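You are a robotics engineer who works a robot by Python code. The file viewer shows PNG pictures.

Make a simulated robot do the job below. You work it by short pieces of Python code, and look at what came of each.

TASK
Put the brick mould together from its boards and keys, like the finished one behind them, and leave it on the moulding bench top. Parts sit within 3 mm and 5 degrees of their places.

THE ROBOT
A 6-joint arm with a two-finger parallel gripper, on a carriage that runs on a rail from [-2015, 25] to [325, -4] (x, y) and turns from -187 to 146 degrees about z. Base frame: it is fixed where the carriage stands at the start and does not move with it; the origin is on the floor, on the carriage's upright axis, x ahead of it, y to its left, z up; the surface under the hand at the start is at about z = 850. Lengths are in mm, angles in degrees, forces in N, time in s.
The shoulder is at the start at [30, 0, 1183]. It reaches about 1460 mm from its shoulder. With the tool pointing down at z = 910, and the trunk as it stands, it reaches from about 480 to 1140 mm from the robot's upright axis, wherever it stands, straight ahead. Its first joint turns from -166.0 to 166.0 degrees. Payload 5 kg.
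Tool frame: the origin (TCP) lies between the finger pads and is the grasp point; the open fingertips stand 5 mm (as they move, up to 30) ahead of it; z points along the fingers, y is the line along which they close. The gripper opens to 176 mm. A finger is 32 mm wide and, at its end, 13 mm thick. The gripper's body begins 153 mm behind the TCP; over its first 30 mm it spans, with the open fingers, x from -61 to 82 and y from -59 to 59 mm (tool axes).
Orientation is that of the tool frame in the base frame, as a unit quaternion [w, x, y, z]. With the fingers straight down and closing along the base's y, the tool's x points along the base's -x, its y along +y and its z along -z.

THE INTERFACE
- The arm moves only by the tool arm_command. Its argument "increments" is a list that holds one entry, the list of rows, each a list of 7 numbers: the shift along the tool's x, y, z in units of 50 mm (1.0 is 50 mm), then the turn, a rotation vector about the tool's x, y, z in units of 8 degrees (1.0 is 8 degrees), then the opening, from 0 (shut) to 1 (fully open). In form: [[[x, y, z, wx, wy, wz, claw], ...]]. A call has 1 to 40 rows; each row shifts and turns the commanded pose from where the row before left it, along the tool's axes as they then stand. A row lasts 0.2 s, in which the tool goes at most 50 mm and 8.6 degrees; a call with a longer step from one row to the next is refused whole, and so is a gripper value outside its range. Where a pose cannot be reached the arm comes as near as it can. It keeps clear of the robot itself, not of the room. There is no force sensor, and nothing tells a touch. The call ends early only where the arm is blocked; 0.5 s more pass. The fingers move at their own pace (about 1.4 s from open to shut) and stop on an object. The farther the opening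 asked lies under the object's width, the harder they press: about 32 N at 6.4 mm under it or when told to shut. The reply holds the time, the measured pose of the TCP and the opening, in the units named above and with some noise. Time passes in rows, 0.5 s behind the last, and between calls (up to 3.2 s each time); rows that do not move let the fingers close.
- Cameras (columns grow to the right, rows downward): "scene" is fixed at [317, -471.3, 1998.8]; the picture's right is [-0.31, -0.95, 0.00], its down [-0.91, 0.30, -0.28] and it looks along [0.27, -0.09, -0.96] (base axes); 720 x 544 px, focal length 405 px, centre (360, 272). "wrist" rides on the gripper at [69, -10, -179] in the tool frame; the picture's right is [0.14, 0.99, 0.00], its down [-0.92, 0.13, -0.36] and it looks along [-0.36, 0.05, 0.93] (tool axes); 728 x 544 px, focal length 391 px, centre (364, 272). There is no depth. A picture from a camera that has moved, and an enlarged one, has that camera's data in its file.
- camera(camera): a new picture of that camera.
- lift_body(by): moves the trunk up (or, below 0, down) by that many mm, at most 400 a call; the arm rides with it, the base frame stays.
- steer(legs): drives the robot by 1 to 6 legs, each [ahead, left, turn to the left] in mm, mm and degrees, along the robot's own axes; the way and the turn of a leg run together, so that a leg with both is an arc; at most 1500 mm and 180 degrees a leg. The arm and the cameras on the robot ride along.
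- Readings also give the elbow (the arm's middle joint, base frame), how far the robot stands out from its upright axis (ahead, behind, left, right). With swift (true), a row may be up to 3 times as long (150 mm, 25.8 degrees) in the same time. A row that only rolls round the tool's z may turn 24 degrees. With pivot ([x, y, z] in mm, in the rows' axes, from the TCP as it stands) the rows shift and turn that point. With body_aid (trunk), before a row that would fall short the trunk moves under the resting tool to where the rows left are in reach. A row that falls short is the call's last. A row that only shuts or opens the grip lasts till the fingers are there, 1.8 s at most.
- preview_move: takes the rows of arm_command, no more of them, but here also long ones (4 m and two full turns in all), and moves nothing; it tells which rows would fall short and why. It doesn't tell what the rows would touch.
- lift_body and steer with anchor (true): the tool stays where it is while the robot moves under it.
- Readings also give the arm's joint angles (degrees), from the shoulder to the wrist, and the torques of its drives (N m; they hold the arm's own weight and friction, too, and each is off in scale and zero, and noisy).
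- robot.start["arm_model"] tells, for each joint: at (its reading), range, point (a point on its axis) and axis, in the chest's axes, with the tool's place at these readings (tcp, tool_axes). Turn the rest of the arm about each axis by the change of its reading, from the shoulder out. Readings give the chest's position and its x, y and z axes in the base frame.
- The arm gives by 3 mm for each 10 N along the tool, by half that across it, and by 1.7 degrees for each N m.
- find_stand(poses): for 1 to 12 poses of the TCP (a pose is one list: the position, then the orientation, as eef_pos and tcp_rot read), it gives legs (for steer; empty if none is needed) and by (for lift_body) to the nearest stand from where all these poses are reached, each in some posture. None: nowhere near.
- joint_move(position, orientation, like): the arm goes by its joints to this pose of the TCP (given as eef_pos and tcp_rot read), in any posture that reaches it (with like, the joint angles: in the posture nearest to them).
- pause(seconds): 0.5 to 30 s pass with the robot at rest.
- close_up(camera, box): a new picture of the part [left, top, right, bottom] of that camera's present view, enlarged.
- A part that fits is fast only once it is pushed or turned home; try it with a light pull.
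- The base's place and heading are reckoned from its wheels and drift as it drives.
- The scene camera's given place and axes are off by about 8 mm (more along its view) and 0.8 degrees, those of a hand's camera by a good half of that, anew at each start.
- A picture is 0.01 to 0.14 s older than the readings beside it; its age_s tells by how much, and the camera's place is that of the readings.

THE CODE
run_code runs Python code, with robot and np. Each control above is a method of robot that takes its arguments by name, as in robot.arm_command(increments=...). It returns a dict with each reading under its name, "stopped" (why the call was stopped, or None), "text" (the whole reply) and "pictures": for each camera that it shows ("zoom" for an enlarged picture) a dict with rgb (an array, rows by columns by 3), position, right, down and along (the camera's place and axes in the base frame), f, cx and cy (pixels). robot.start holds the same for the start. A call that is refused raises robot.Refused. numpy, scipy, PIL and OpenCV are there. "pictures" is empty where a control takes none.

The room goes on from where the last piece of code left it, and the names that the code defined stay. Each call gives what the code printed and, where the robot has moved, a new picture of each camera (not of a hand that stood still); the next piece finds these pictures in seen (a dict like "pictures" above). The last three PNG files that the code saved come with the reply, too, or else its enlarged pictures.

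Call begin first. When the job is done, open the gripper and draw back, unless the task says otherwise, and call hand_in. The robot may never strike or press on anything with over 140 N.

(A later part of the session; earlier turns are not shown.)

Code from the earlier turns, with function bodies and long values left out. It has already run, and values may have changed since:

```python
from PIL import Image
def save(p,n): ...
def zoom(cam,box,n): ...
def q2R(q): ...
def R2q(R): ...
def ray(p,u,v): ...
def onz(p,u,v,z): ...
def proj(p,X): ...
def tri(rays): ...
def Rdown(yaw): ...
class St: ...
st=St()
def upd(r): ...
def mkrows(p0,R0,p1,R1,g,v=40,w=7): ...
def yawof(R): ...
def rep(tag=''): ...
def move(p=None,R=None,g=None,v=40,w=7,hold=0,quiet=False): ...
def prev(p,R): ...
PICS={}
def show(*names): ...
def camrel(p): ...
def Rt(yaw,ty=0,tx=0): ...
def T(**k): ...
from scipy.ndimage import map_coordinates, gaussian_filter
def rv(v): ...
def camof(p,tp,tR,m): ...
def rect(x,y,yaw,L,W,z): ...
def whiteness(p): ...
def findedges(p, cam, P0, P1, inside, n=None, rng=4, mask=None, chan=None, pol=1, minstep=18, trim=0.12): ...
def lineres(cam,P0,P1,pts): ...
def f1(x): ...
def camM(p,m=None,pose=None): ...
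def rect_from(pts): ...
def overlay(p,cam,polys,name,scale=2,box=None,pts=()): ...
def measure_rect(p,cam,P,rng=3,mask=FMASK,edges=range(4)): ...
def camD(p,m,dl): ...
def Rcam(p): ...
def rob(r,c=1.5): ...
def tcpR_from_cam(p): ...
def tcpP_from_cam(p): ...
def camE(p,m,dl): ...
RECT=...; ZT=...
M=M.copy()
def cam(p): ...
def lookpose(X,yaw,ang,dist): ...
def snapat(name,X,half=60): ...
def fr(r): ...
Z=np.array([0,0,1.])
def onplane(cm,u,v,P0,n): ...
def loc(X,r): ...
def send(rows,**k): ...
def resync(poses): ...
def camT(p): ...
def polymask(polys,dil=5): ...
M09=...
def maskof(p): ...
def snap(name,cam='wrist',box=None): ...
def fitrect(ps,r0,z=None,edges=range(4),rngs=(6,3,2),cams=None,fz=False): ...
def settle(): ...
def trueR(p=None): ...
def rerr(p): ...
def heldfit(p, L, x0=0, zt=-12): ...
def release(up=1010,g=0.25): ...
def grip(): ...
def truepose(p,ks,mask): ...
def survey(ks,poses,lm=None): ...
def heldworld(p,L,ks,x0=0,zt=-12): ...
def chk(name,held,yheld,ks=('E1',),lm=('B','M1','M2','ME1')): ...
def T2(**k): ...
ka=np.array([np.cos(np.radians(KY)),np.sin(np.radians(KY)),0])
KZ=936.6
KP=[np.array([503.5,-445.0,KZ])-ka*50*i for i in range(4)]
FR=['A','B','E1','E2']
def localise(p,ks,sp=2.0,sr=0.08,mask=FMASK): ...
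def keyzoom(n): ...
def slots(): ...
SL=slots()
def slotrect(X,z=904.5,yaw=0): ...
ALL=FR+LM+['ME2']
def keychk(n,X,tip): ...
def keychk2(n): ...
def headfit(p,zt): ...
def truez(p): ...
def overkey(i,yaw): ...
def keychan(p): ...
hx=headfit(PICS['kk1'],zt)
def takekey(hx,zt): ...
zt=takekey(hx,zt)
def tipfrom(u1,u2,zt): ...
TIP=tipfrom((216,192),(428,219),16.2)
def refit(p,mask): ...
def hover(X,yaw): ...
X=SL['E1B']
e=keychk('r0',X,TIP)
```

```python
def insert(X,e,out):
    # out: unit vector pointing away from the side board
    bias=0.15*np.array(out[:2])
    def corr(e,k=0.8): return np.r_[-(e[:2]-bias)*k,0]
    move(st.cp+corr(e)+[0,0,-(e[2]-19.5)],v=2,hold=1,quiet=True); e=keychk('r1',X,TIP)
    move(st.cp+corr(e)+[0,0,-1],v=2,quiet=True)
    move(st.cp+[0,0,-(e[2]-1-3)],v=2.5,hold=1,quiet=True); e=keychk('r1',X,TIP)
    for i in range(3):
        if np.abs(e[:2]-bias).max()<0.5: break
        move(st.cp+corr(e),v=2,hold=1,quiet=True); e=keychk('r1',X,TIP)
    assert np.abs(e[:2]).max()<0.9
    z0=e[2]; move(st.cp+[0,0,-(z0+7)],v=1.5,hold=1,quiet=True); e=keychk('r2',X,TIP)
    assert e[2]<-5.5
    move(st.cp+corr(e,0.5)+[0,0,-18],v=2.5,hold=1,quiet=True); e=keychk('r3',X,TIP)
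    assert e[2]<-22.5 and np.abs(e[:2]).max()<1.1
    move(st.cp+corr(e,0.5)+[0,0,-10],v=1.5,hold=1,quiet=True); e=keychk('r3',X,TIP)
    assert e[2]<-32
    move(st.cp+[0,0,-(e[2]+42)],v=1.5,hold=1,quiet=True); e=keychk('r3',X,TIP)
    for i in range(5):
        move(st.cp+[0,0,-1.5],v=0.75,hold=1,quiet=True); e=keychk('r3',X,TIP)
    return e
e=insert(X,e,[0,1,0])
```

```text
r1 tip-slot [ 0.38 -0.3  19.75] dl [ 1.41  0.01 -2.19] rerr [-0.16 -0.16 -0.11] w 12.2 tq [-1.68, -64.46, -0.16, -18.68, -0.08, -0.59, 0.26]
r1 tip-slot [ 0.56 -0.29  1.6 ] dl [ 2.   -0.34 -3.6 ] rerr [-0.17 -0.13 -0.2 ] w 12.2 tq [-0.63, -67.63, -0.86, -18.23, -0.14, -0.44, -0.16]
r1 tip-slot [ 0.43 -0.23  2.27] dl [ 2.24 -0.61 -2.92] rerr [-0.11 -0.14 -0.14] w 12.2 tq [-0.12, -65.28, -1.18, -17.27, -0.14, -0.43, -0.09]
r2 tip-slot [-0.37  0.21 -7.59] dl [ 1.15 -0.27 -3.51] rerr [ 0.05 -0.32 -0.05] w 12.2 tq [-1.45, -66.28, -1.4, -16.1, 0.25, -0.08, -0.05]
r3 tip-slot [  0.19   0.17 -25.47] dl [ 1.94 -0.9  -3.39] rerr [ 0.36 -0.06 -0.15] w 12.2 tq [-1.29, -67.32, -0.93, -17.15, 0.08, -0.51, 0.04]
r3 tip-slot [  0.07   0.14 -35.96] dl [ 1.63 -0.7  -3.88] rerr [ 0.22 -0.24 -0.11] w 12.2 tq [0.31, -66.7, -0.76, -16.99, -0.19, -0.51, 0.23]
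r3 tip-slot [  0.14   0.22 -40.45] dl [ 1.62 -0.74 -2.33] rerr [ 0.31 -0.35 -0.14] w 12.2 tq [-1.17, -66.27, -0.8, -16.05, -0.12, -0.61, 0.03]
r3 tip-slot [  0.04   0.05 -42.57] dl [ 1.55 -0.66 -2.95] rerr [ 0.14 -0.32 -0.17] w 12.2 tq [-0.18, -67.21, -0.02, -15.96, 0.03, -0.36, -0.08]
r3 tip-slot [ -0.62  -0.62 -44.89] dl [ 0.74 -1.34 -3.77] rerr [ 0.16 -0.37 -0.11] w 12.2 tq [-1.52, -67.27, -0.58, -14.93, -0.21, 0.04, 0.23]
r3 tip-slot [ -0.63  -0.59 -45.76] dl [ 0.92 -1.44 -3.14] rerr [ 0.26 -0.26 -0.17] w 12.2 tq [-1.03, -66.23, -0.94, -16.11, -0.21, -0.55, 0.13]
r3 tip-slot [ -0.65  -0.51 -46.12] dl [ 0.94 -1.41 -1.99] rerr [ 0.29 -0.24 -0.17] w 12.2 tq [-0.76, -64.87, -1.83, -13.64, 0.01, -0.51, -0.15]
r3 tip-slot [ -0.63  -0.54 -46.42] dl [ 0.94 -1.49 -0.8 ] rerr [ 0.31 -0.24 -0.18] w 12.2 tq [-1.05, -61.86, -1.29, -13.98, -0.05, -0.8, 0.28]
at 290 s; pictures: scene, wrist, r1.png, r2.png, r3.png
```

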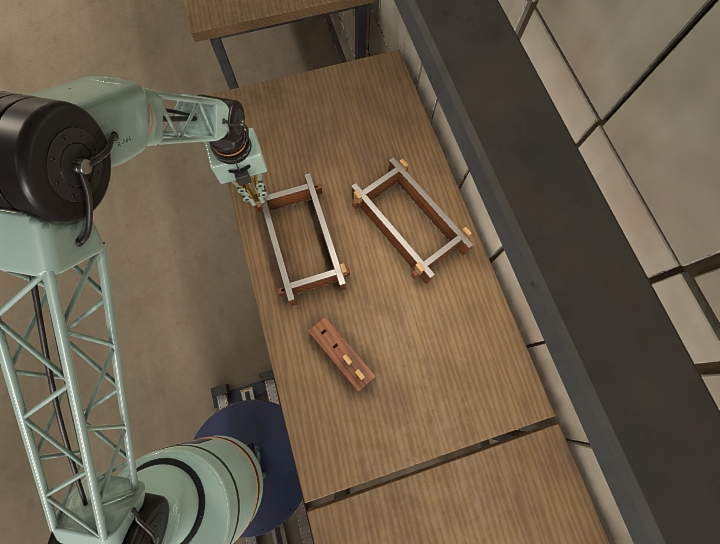

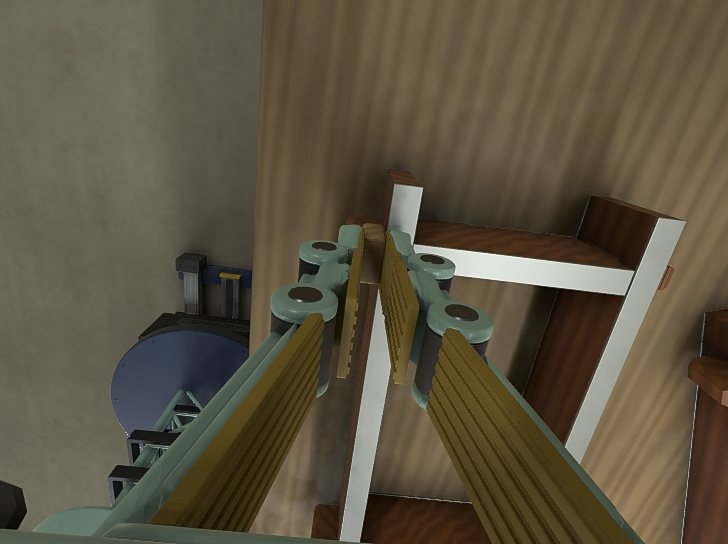

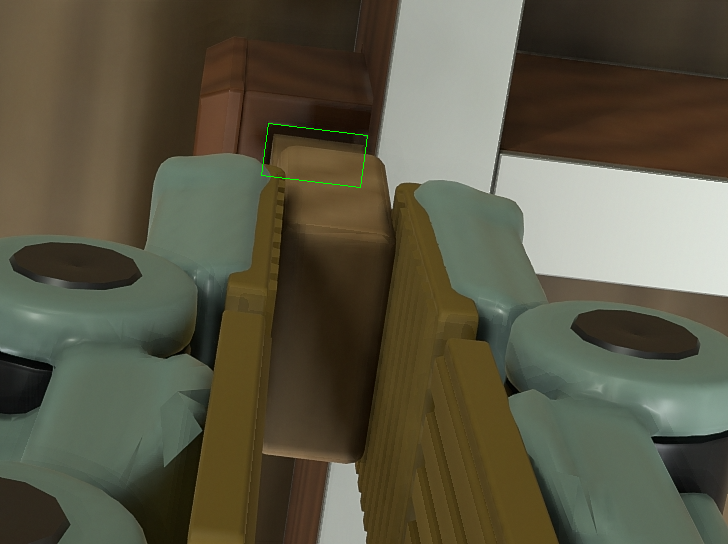

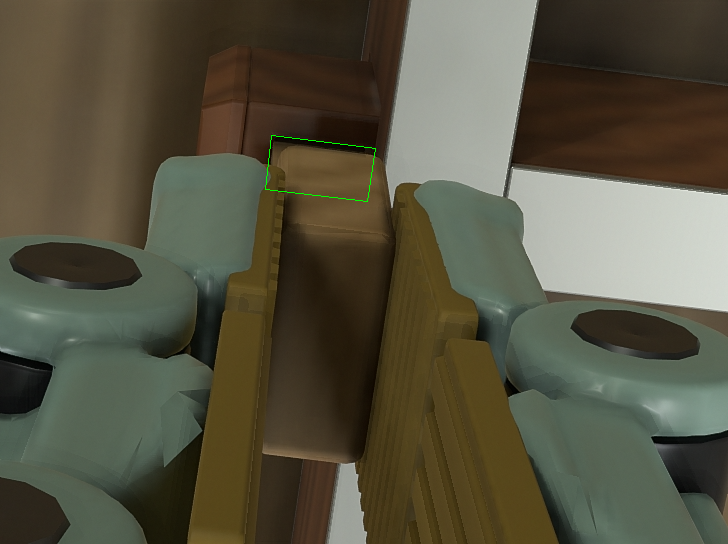

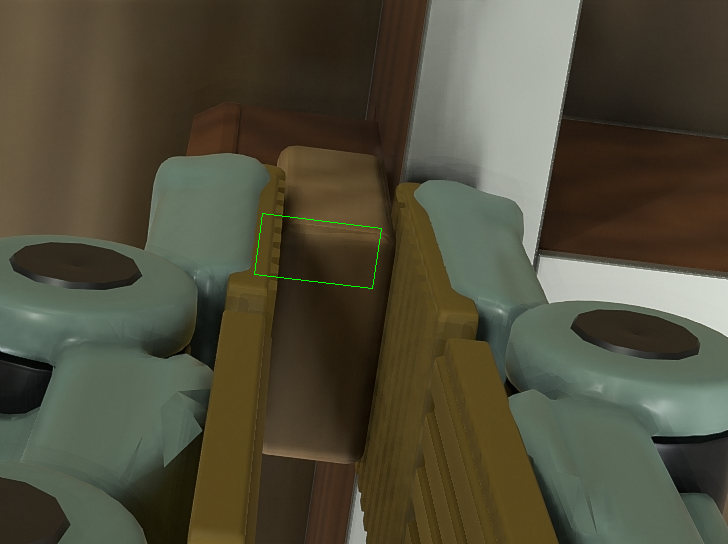

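```python
def letgo():
    move(st.cp+[0,0,3.5],v=1,hold=1,quiet=True)
    move(g=0.06,hold=1,quiet=True); move(g=0.11,hold=1,quiet=True); move(g=0.25,quiet=True)
    move([st.cp[0],st.cp[1],1050],v=20,quiet=True)
move(st.cp+[0,0,-1.5],v=0.75,hold=2,quiet=True); e=keychk('r3',X,TIP)
letgo()
c,a,b=fr(RECT['B']); KB=c+a*140.5+b*18+Z*900
P2,R2=lookpose(KB,-180,55,400); print(P2,prev(P2,R2))
move(P2+[0,0,0],R2,g=1.0,hold=2); snapat('kb2',KB,60)
P,R=lookpose(KB,-90,55,400); print(P,prev(P,R))
show('kb2','k2')
```

```text
r3 tip-slot [ -0.6   -0.56 -46.43] dl [ 0.97 -1.49  0.7 ] rerr [ 0.29 -0.24 -0.18] w 12.2 tq [-0.12, -59.14, -0.53, -13.38, -0.15, -0.77, 0.08]
[1100.26 -363.71 1019.48] every row is in reach
 cmd [1100.26 -363.71 1019.48] yaw -180.00 meas-cmd [ 0.44 -1.39 -1.08] rot [-0.22 -0.34  0.07] w 175.8 tq [-0.69, -91.83, -1.63, -21.09, -0.85, 1.13, -0.04]
[ 924.47 -202.68 1019.48] every row is in reach
at 298 s; pictures: scene, wrist, r3.png, kb2.png, k2.png
```

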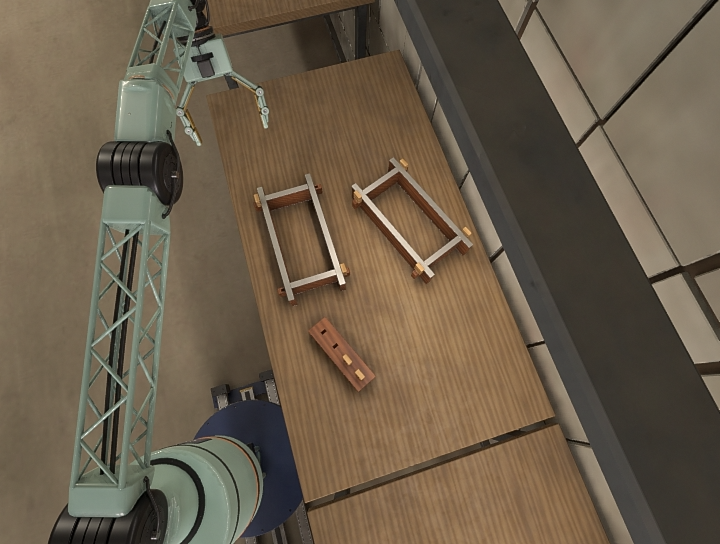

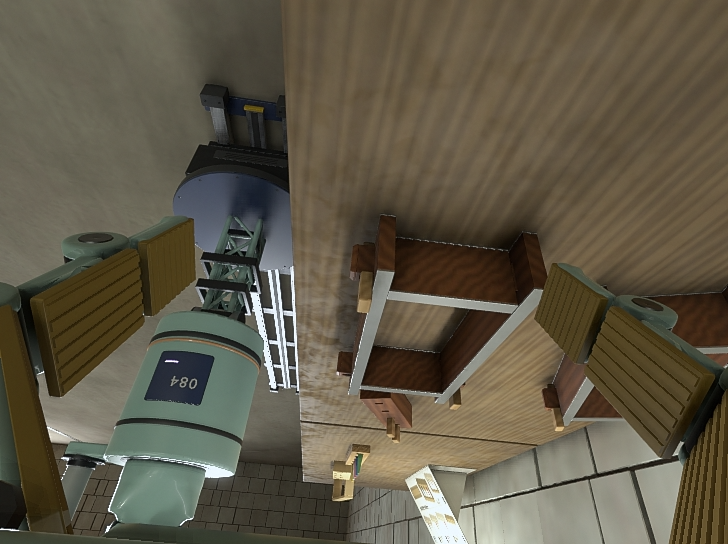

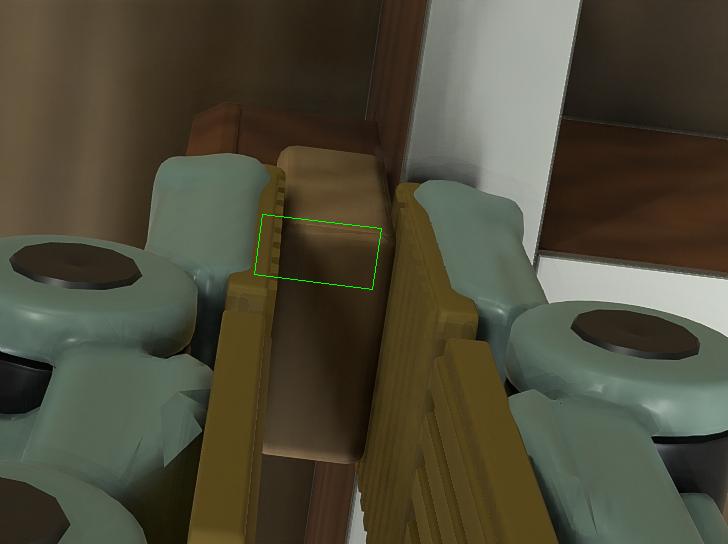

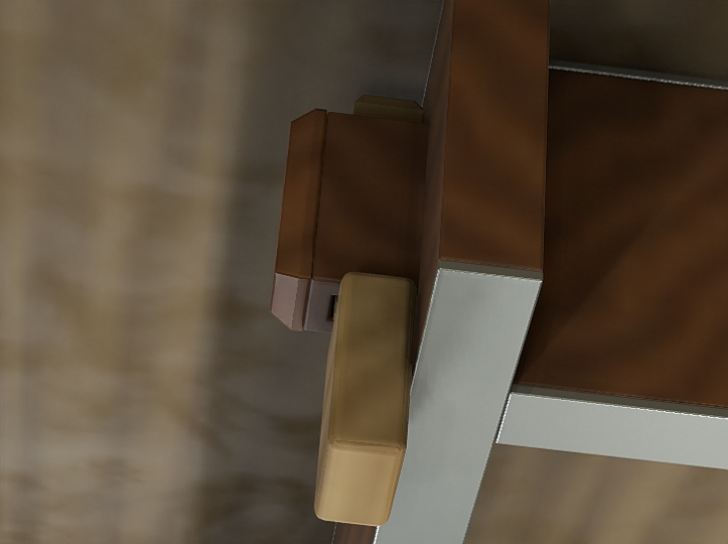

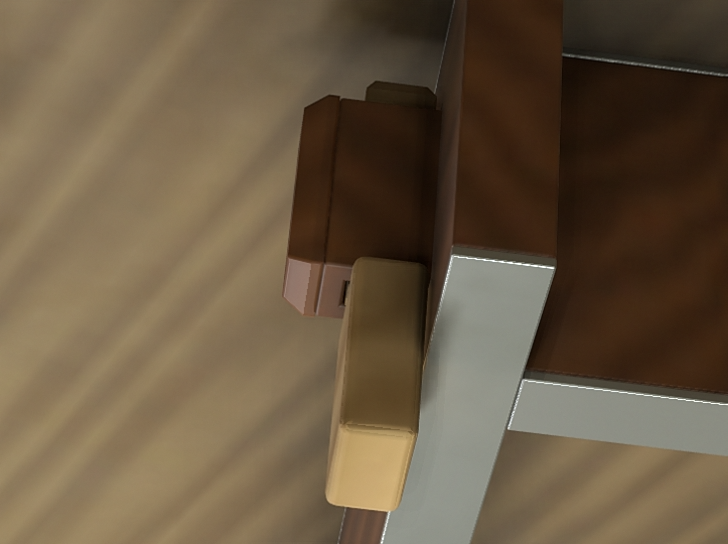

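```python
move([950,-420,1080],-175,g=0.25,quiet=True); move([600,-480,1060],-160,quiet=True)
hx,zt=overkey(2,-157.3)
assert np.abs(hx).max()<4
zt=takekey(hx,zt)
```

```text
cmd [ 412.72 -482.97  955.6 ] yaw -157.30 meas-cmd [ 0.78  0.57 -3.3 ] rot [-0.11 -0.02 -0.1 ] w 43.8 tq [0.41, -44.71, -0.88, -8.24, -0.02, -0.41, 0.11]
  zt 15.907553758947529
  head [-1.43  1.41] 7 11
 cmd [ 411.79 -484.45  956.49] yaw -157.30 meas-cmd [ 1.11  0.55 -5.09] rot [-0.11 -0.02 -0.1 ] w 12.4 tq [-0.32, -46.46, -0.13, -8.6, -0.04, -0.63, 0.14]
zt 15.16017456702673
 cmd [ 411.79 -484.45 1060.  ] yaw -157.30 meas-cmd [ 0.71  0.05 -2.3 ] rot [-0.02  0.11 -0.1 ] w 12.4 tq [-0.72, -40.67, -0.46, -13.1, -0.34, -0.51, 0.12]
at 312 s; pictures: scene, wrist, o.png, kh.png
```

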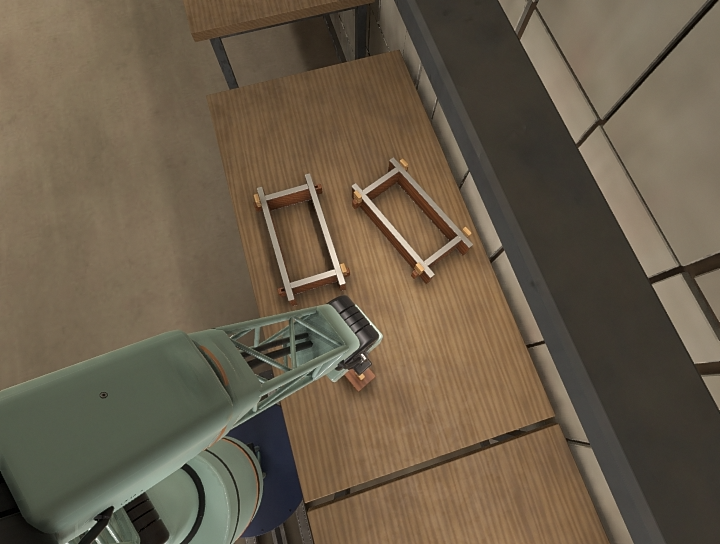

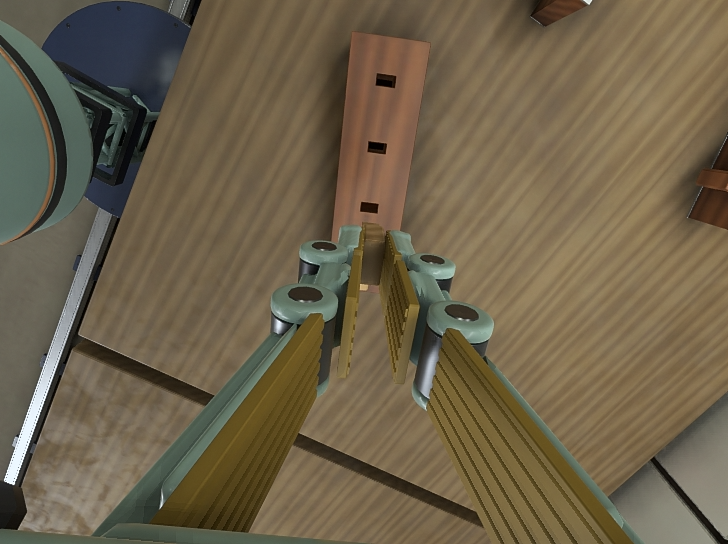

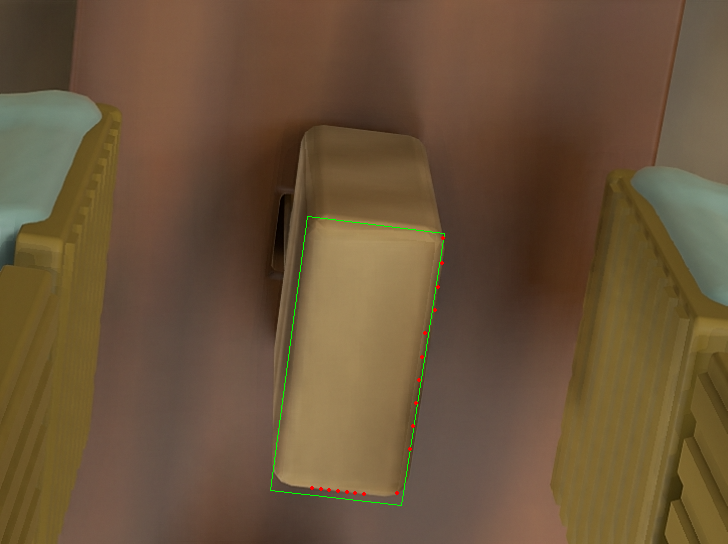

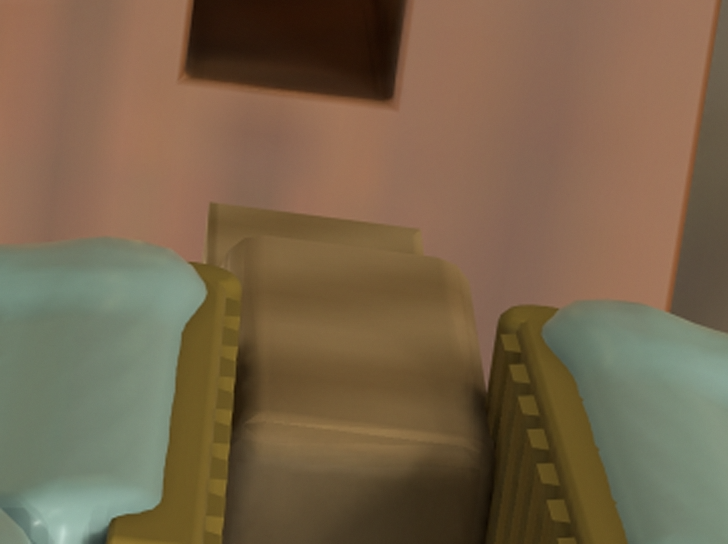

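```python
TIP=tipfrom((209,202),(420,228),15.3)
X=SL['E2B']
move([600,-430,1060],-170,quiet=True); hover(X,-180); print(st.r['joint angles'])
e=keychk('r0',X,TIP); refit(PICS['r0'],M09)
```

```text
[ 2.43 -5.48 91.3 ] [ 2.44  7.02 91.3 ] [-0.57  0.77 93.3 ]
[41.6, 24.5, 0.0, 129.0, 0.4, 26.5, 137.9]
r0 tip-slot [ 1.25 -0.79 22.86] dl [ 0.98 -1.22 -3.14] rerr [ 0.24 -0.2   0.16] w 12.4 tq [-2.23, -48.26, -0.78, -13.58, 0.0, -0.35, -0.04]
   fit [ 791.06 -534.36   -0.28  921.81] n {0: 17, 1: 0, 2: 14, 3: 3} rms 0.22
A [-0.18 -0.08 -0.04]
   fit [ 791.29 -388.29   -0.02  921.81] n {0: 11, 1: 0, 2: 12, 3: 0} rms 0.17
B [0.   0.26 0.2 ]
   fit [ 931.57 -461.    -90.06  921.81] n {0: 0, 1: 0, 2: 0, 3: 0} rms 0.00
E1 [0. 0. 0.]
   fit [ 650.55 -461.    -90.09  921.81] n {0: 16, 1: 0, 2: 17, 3: 0} rms 0.08
E2 [ 0.01 -0.   -0.03]
at 317 s; pictures: scene, wrist, r0.png
```

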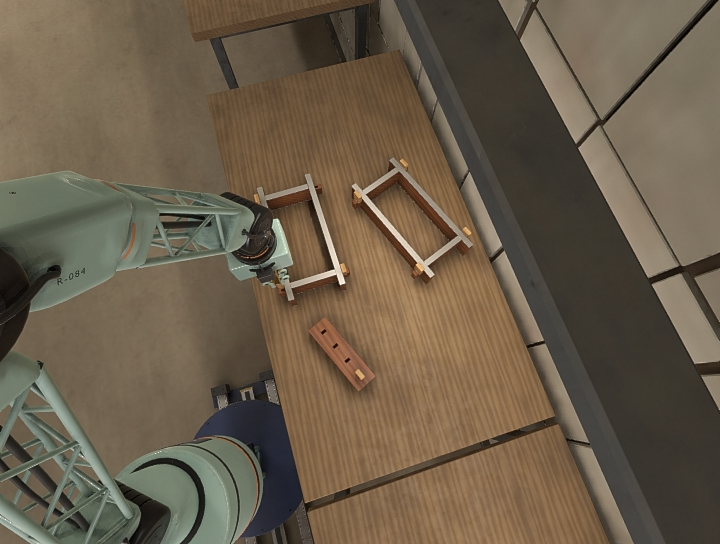

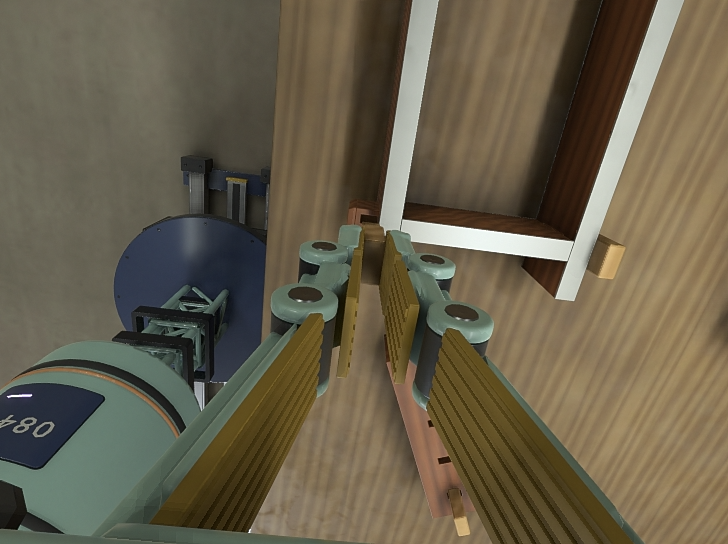

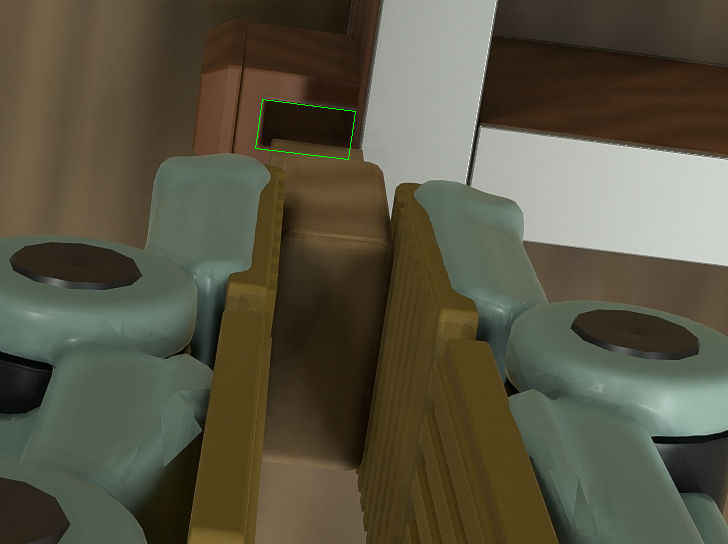

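```python
e=insert(X,e,[0,1,0])
```

```text
r1 tip-slot [ 0.4   0.7  19.61] dl [ 1.09 -0.37 -3.03] rerr [ 0.16 -0.24  0.08] w 12.4 tq [0.16, -44.89, 0.01, -12.8, -0.13, -0.53, -0.05]
r1 tip-slot [ 0.59 -0.39  3.  ] dl [ 1.74 -0.86 -3.03] rerr [ 0.07 -0.11  0.16] w 12.4 tq [-1.09, -46.94, -0.75, -11.72, -0.02, -0.28, 0.01]
r1 tip-slot [-0.08  0.77  3.15] dl [ 1.28  0.01 -2.88] rerr [-0.01 -0.31  0.18] w 12.4 tq [-0.22, -45.93, -0.62, -12.3, -0.12, -0.26, -0.12]
r1 tip-slot [-0.09  0.79  3.07] dl [ 1.25  0.42 -2.96] rerr [ 0.05 -0.27  0.17] w 12.4 tq [-0.37, -46.51, -0.48, -11.82, -0.07, -0.35, -0.07]
r1 tip-slot [-0.39 -0.12  3.25] dl [ 0.8  -0.12 -2.78] rerr [ 0.15 -0.35  0.12] w 12.4 tq [-0.43, -46.86, -0.49, -10.99, 0.07, -0.34, 0.09]
r2 tip-slot [-0.1   0.3  -7.36] dl [ 1.36  0.22 -3.14] rerr [ 0.22 -0.26  0.09] w 12.4 tq [0.95, -49.34, 0.32, -10.87, 0.06, -0.43, 0.12]
r3 tip-slot [ -0.14   0.14 -24.66] dl [ 1.14  0.26 -2.44] rerr [ 0.14 -0.3   0.21] w 12.4 tq [-0.55, -47.45, -1.27, -10.3, -0.17, -0.51, 0.06]
r3 tip-slot [  0.31   0.07 -35.1 ] dl [ 1.6   0.24 -2.88] rerr [ 0.11 -0.3   0.11] w 12.4 tq [-1.17, -48.63, 0.09, -8.83, -0.15, -0.63, 0.0]
r3 tip-slot [ -0.26   0.07 -42.34] dl [ 1.    0.36 -3.23] rerr [ 0.02 -0.28  0.15] w 12.4 tq [-0.43, -49.4, -0.42, -9.57, -0.06, -0.3, -0.09]
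r3 tip-slot [ -0.19   0.16 -43.54] dl [ 0.98  0.36 -2.93] rerr [ 0.09 -0.35  0.19] w 12.4 tq [0.09, -48.88, -0.8, -8.17, -0.22, -0.57, 0.07]
r3 tip-slot [ -0.29   0.09 -44.43] dl [ 0.96  0.32 -2.31] rerr [ 0.05 -0.3   0.11] w 12.4 tq [-0.46, -46.74, -0.29, -8.88, -0.08, -0.72, -0.08]
r3 tip-slot [ -0.28   0.08 -44.47] dl [ 0.99  0.29 -0.86] rerr [ 0.07 -0.31  0.1 ] w 12.4 tq [-1.1, -46.06, -0.28, -8.41, -0.16, -0.61, 0.08]
r3 tip-slot [ -0.24  -0.01 -44.81] dl [1.03 0.24 0.31] rerr [ 0.04 -0.31  0.1 ] w 12.4 tq [0.72, -42.88, 0.07, -8.11, -0.11, -0.76, 0.07]
r3 tip-slot [ -0.23  -0.02 -44.86] dl [1.06 0.19 1.75] rerr [ 0.07 -0.28  0.14] w 12.4 tq [-1.32, -40.22, -0.56, -7.65, -0.23, -0.86, 0.32]
at 332 s; pictures: scene, wrist, r1.png, r2.png, r3.png
```

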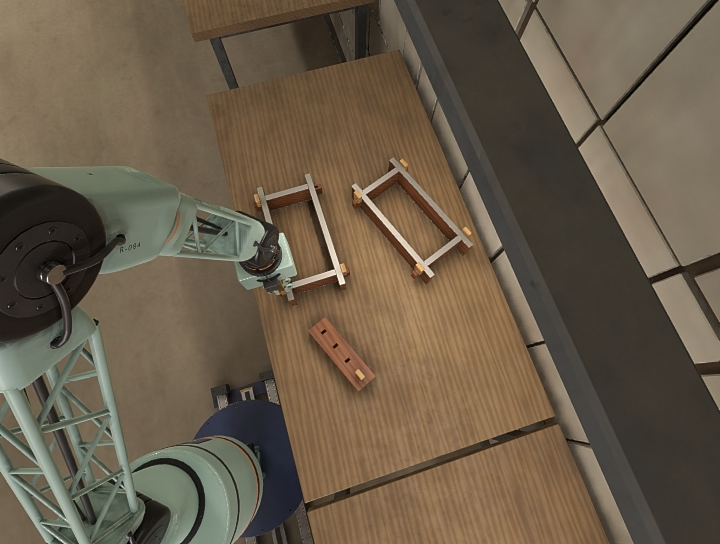

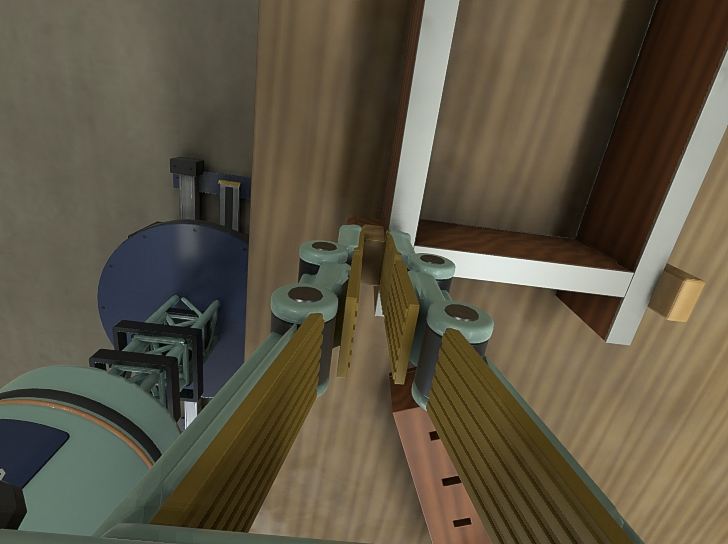

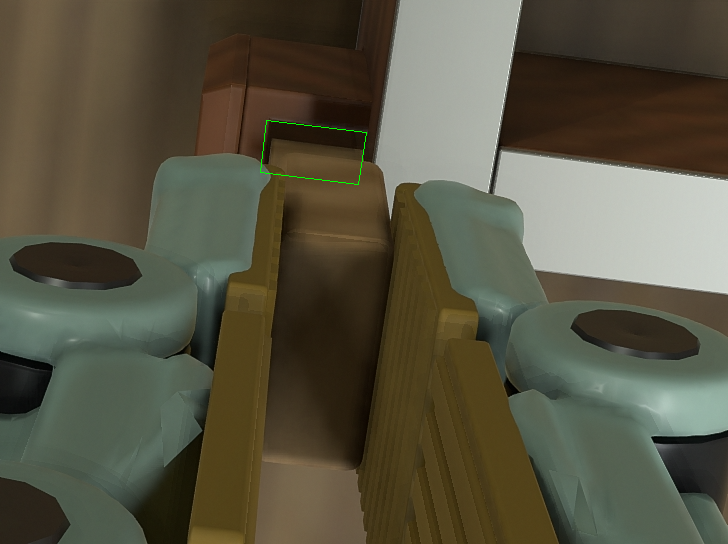

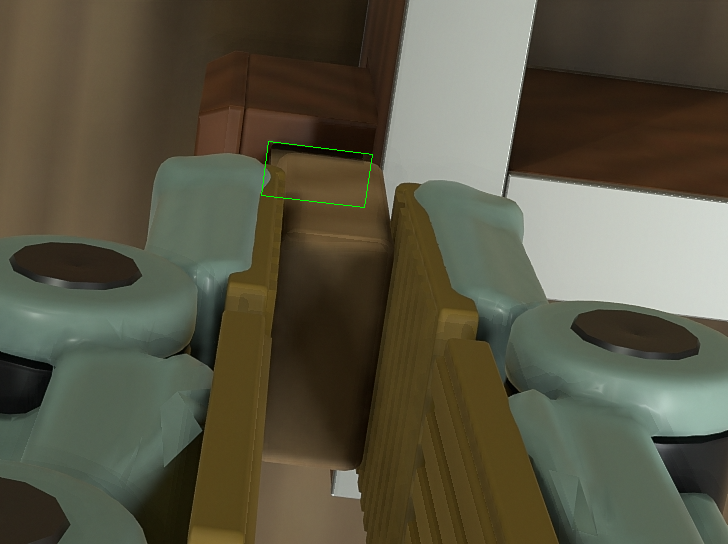

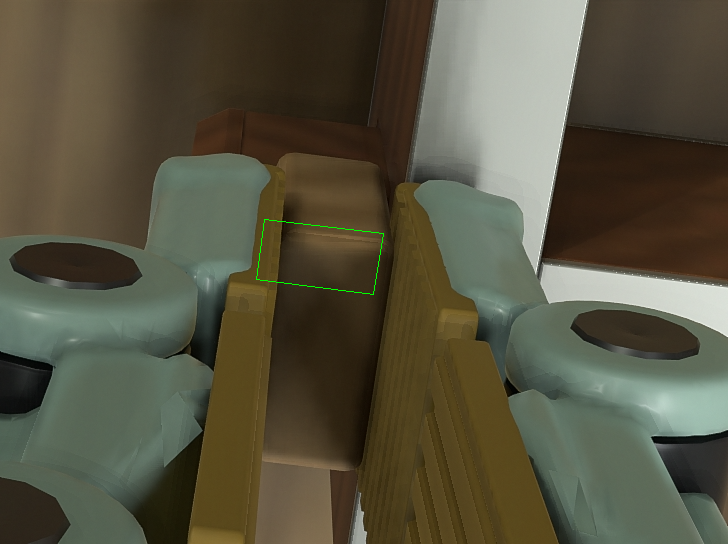

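```python
letgo()
move([560,-500,1050],-90,quiet=True); move([420,-510,1040],22.7,quiet=True)
hx,zt=overkey(3,22.7)
assert np.abs(hx).max()<4
zt=takekey(hx,zt-0.5)
```

```text
cmd [ 366.6  -502.27  955.6 ] yaw 22.70 meas-cmd [ 0.4  -0.73 -2.6 ] rot [ 0.   0.  -0.1] w 43.9 tq [-0.57, -46.91, -0.82, -7.65, -0.31, -0.73, -0.05]
  zt 16.292773424282473
  head [ 1.56 -1.32] 7 12
 cmd [ 365.83 -504.46  956.61] yaw 22.70 meas-cmd [ 0.17 -0.14 -3.51] rot [ 0.   0.  -0.1] w 12.6 tq [-1.16, -46.7, -0.47, -8.07, -0.07, -0.51, -0.09]
zt 16.802731095993067
 cmd [ 365.83 -504.46 1060.  ] yaw 22.70 meas-cmd [ 0.47  1.16 -3.8 ] rot [ 0.11  0.02 -0.1 ] w 12.6 tq [-0.19, -40.81, -0.84, -14.5, -0.25, -0.5, 0.08]
at 353 s; pictures: scene, wrist, o.png, kh.png
```

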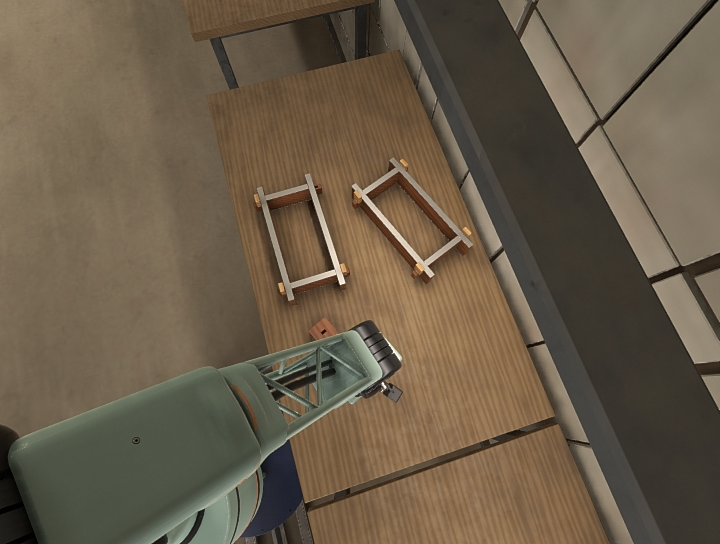

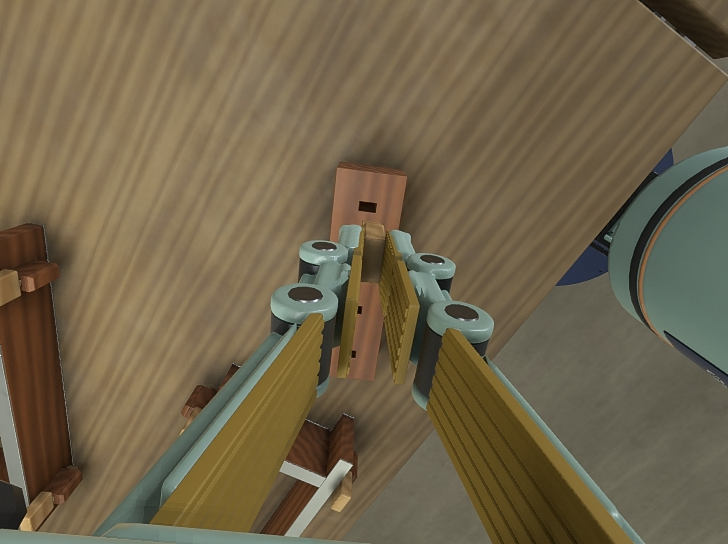

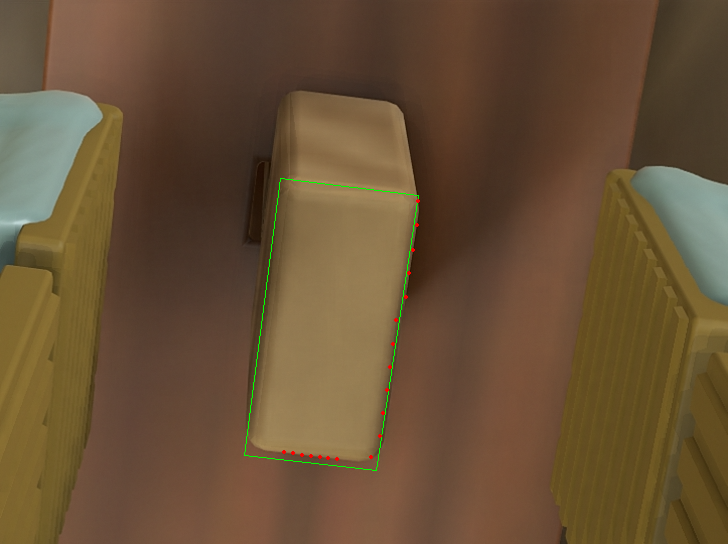

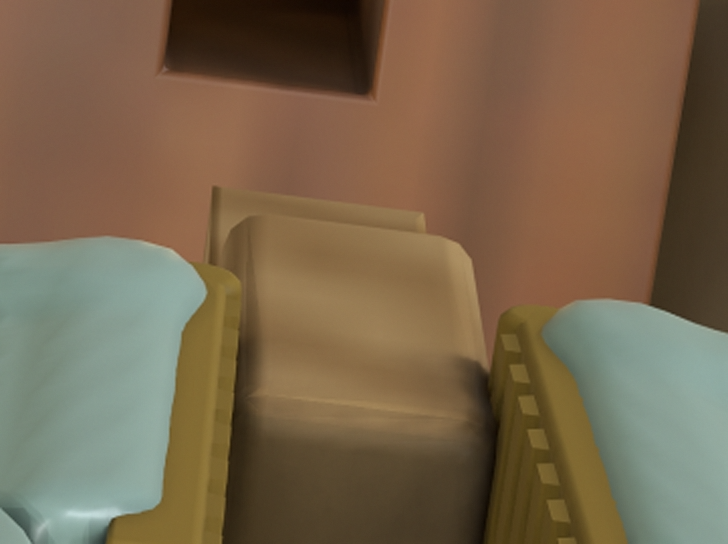

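```python
TIP=tipfrom((213,186),(424,212),16.7)
X=SL['E1A']
move([600,-590,1065],10,quiet=True); hover(X,0)
e=keychk('r0',X,TIP); refit(PICS['r0'],M09)
```

```text
[ 3.06 -5.32 92.7 ] [ 3.07  7.22 92.7 ] [ 0.07  0.95 94.7 ]
r0 tip-slot [ 0.23 -1.32 21.39] dl [ 0.8  -0.77 -4.61] rerr [-0.15  0.31  0.11] w 12.6 tq [0.5, -73.29, -1.31, -19.42, -0.26, -0.49, 0.1]
   fit [ 791.24 -534.22   -0.36  921.81] n {0: 12, 1: 0, 2: 12, 3: 0} rms 0.17
A [ 0.    0.06 -0.12]
   fit [ 791.25 -388.48   -0.17  921.81] n {0: 14, 1: 3, 2: 15, 3: 0} rms 0.13
B [-0.04  0.07  0.05]
   fit [ 931.52 -461.    -90.11  921.81] n {0: 17, 1: 0, 2: 16, 3: 0} rms 0.12
E1 [-0.05  0.   -0.05]
   fit [ 650.54 -461.    -90.07  921.81] n {0: 0, 1: 0, 2: 0, 3: 0} rms 0.00
E2 [0. 0. 0.]
at 358 s; pictures: scene, wrist, r0.png
```

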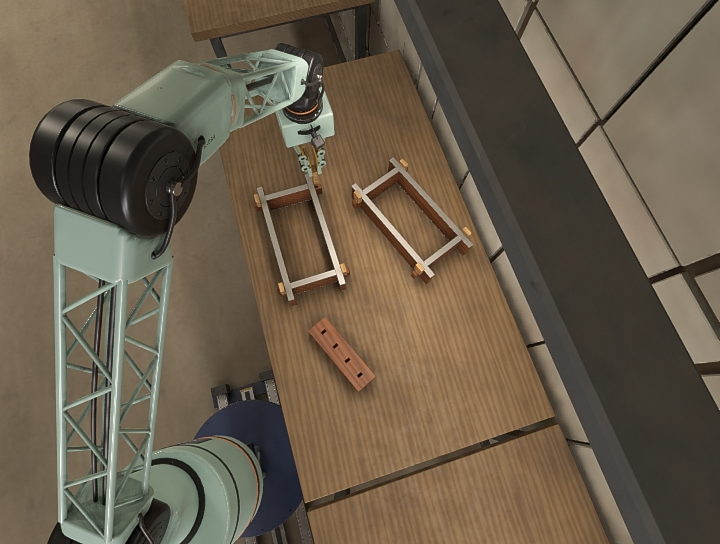

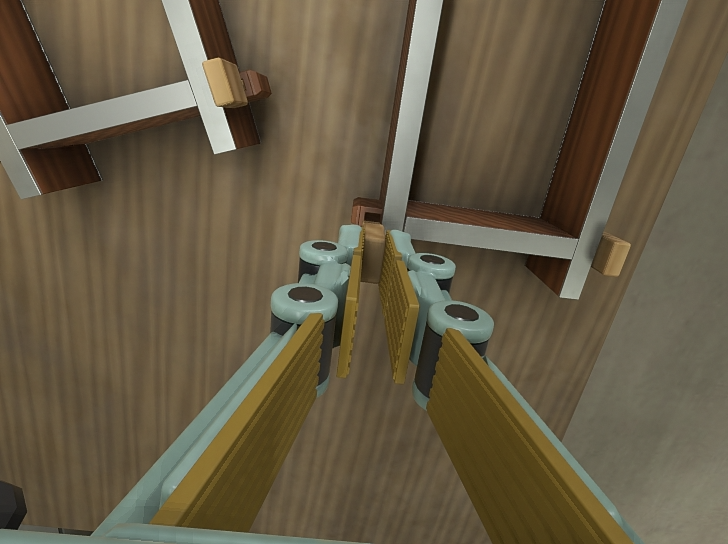

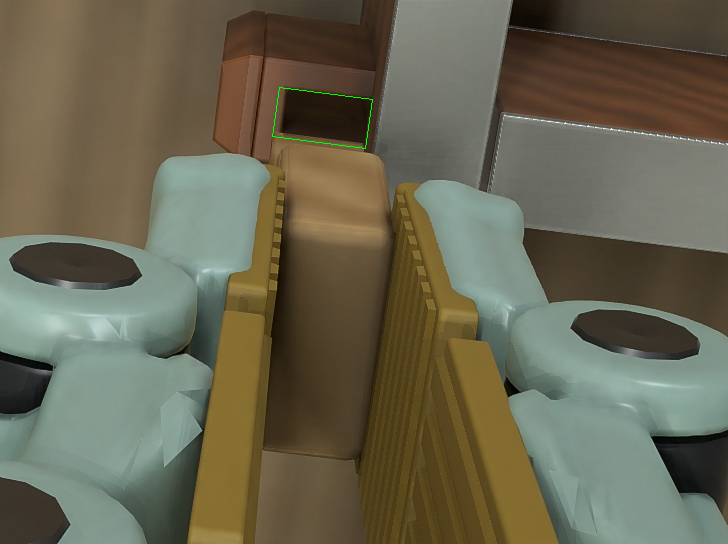

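```python
p=PICS['r0']; dl=localise(p,ALL,mask=M09)
z=snap('sl',box=[352,198,412,243]); cm=camE(z,M,dl)
overlay(z,cm,[slotrect(X),rect(*RECT['A'],ZT),rect(*RECT['A'],904.5)],'o.png',scale=1); show('sl')
```

```text
at 358 s; pictures: o.png, sl.png
```

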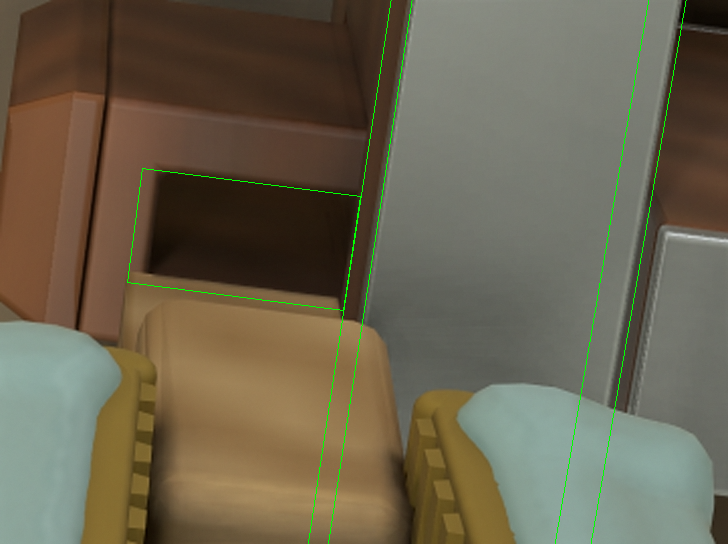

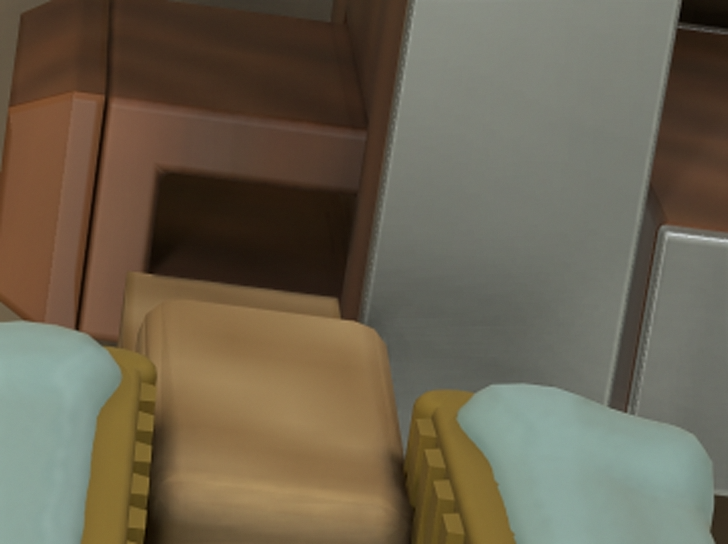

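```python
X=SL['E1A']+[0,0.3,0]; e=e-[0,0.3,0]
e=insert(X,e,[0,-1,0])
```

```text
r1 tip-slot [-0.16  0.47 20.08] dl [ 0.5   0.22 -4.02] rerr [-0.1   0.25  0.26] w 12.6 tq [-0.13, -73.72, -0.13, -18.13, -0.16, -0.49, -0.03]
r1 tip-slot [ 0.32 -0.55  4.03] dl [ 0.85 -0.34 -2.99] rerr [-0.1   0.22  0.22] w 12.6 tq [-0.26, -72.57, -0.94, -19.31, -0.08, -0.44, -0.01]
r2 tip-slot [ 0.74 -0.34 -7.2 ] dl [ 0.86 -0.07 -3.19] rerr [-0.2  -0.03  0.29] w 12.6 tq [-1.19, -72.54, -0.61, -19.27, -0.05, -0.4, 0.18]
r3 tip-slot [  0.32  -0.44 -25.29] dl [ 0.88 -0.63 -3.28] rerr [-0.21  0.06  0.21] w 12.6 tq [-0.46, -74.2, -1.11, -18.9, -0.13, -0.36, -0.02]
r3 tip-slot [  0.27  -0.35 -35.28] dl [ 0.96 -0.75 -3.27] rerr [-0.21  0.02  0.2 ] w 12.6 tq [-0.51, -73.7, -0.18, -19.41, 0.02, -0.55, -0.13]
r3 tip-slot [  0.24  -0.23 -41.08] dl [ 0.85 -0.72 -2.35] rerr [-0.12 -0.07  0.2 ] w 12.6 tq [-0.76, -73.41, 0.36, -19.16, -0.18, -0.75, 0.02]
r3 tip-slot [  0.14  -0.23 -42.67] dl [ 0.79 -0.72 -2.43] rerr [-0.13 -0.04  0.26] w 12.6 tq [-0.5, -74.19, -1.33, -17.02, -0.08, -0.62, -0.14]
r3 tip-slot [  0.79  -0.42 -44.79] dl [ 1.47 -0.03 -3.06] rerr [-0.39  0.05  0.11] w 12.6 tq [-1.24, -72.47, -0.33, -17.63, 0.19, -0.21, 0.03]
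r3 tip-slot [  0.83  -0.09 -44.81] dl [ 1.56  0.05 -1.58] rerr [-0.23  0.05  0.19] w 12.6 tq [-0.35, -69.68, 0.33, -17.3, 0.13, -0.54, -0.26]
r3 tip-slot [  0.83  -0.1  -44.84] dl [ 1.54  0.01 -0.11] rerr [-0.21  0.03  0.2 ] w 12.6 tq [-0.97, -67.34, 0.33, -15.45, 0.05, -0.58, 0.02]
r3 tip-slot [  0.81  -0.06 -44.78] dl [ 1.46 -0.16  1.46] rerr [-0.13 -0.01  0.26] w 12.6 tq [0.62, -67.03, -1.26, -15.19, -0.5, -1.26, 0.1]
at 372 s; pictures: scene, wrist, r1.png, r2.png, r3.png
```

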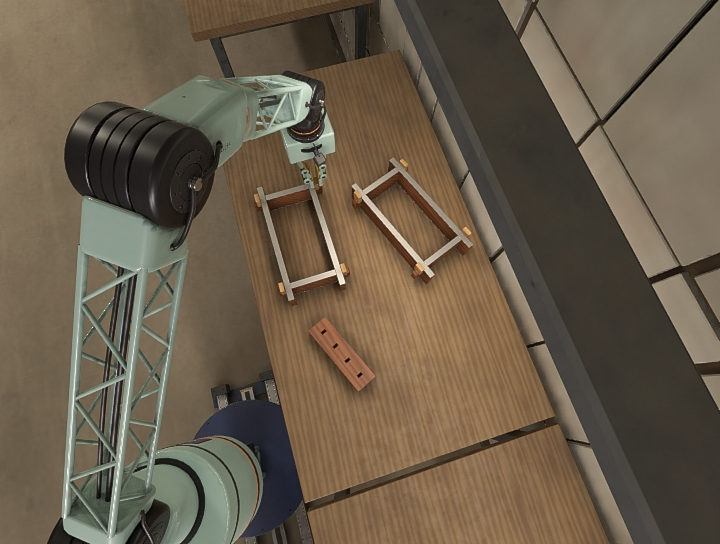

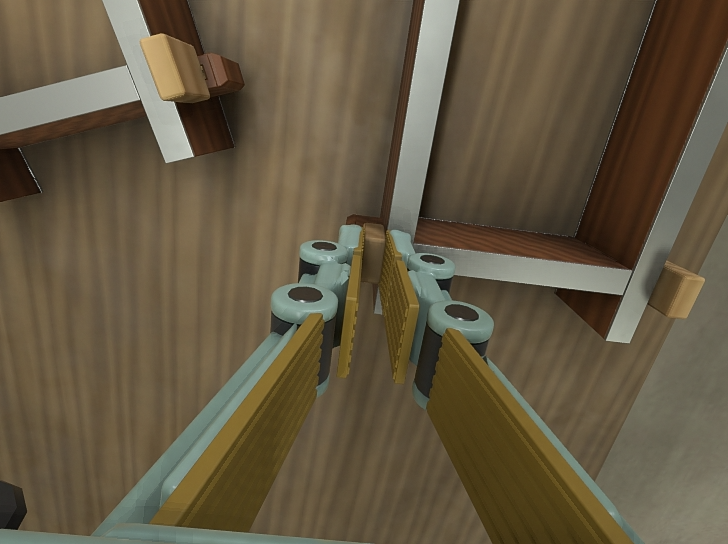

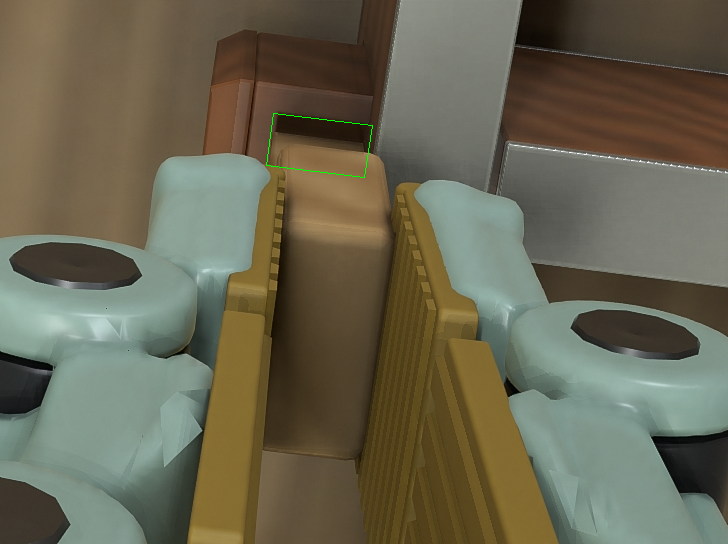

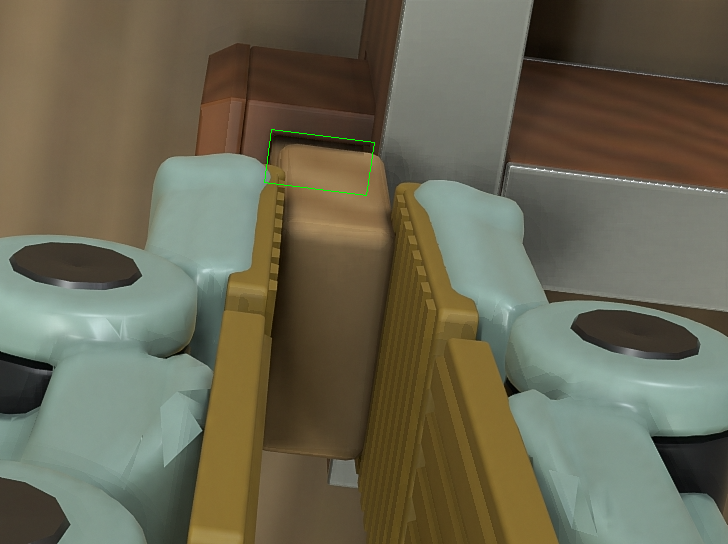

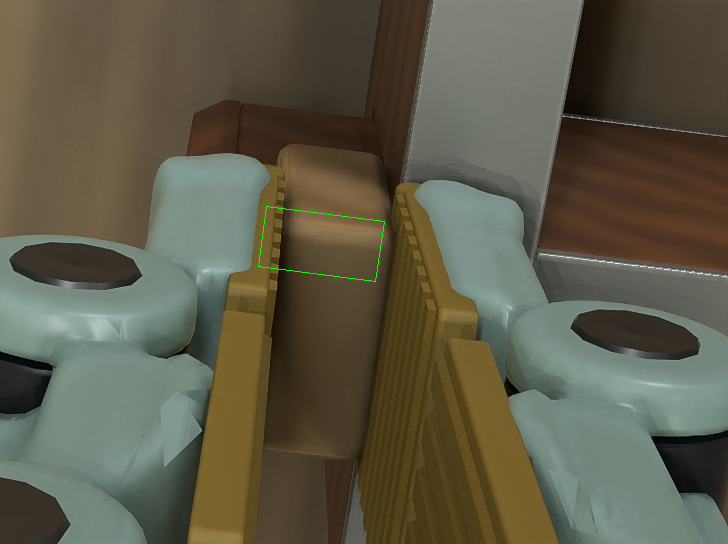

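```python
letgo()
survey(['A','B','E1','E2'],[([800,-470,1100],Rt(-90,10)),([800,-480,1120],Rt(0,10))])
A,B,E1,E2=[RECT[k] for k in FR]
for x in (650.5,931.5): print('spacing at',x,(B[1]+np.tan(np.radians(B[2]))*(x-B[0]))-(A[1]+np.tan(np.radians(A[2]))*(x-A[0])))
print('ends',E1[0]-E2[0])
tiles=[]
for k in ('E2A','E2B','E1A','E1B'):
    z=snapat('fin'+k,SL[k]+[0,0,15],40); tiles.append(z['rgb'][:544,:720])
Image.fromarray(np.vstack([np.hstack(tiles[:2]),np.hstack(tiles[2:])])).save('corners.png')
```

```text
A [ 791.29 -534.24   -0.26  360.     16.  ]
B [ 791.13 -387.78   -0.09  360.     16.  ]
E1 [ 931.67 -461.    -89.75  130.     16.  ]
E2 [ 650.67 -461.    -89.87  130.     16.  ]
[[ 0.08 -0.04 -3.63 -0.01 -0.06 -0.02]
 [ 0.72  0.28 -3.35 -0.06 -0.02 -0.09]]
spacing at 650.5 146.02512940041441
spacing at 931.5 146.8741155327042
ends 281.0054994914052
at 383 s; pictures: scene, wrist, o.png, corners.png
```

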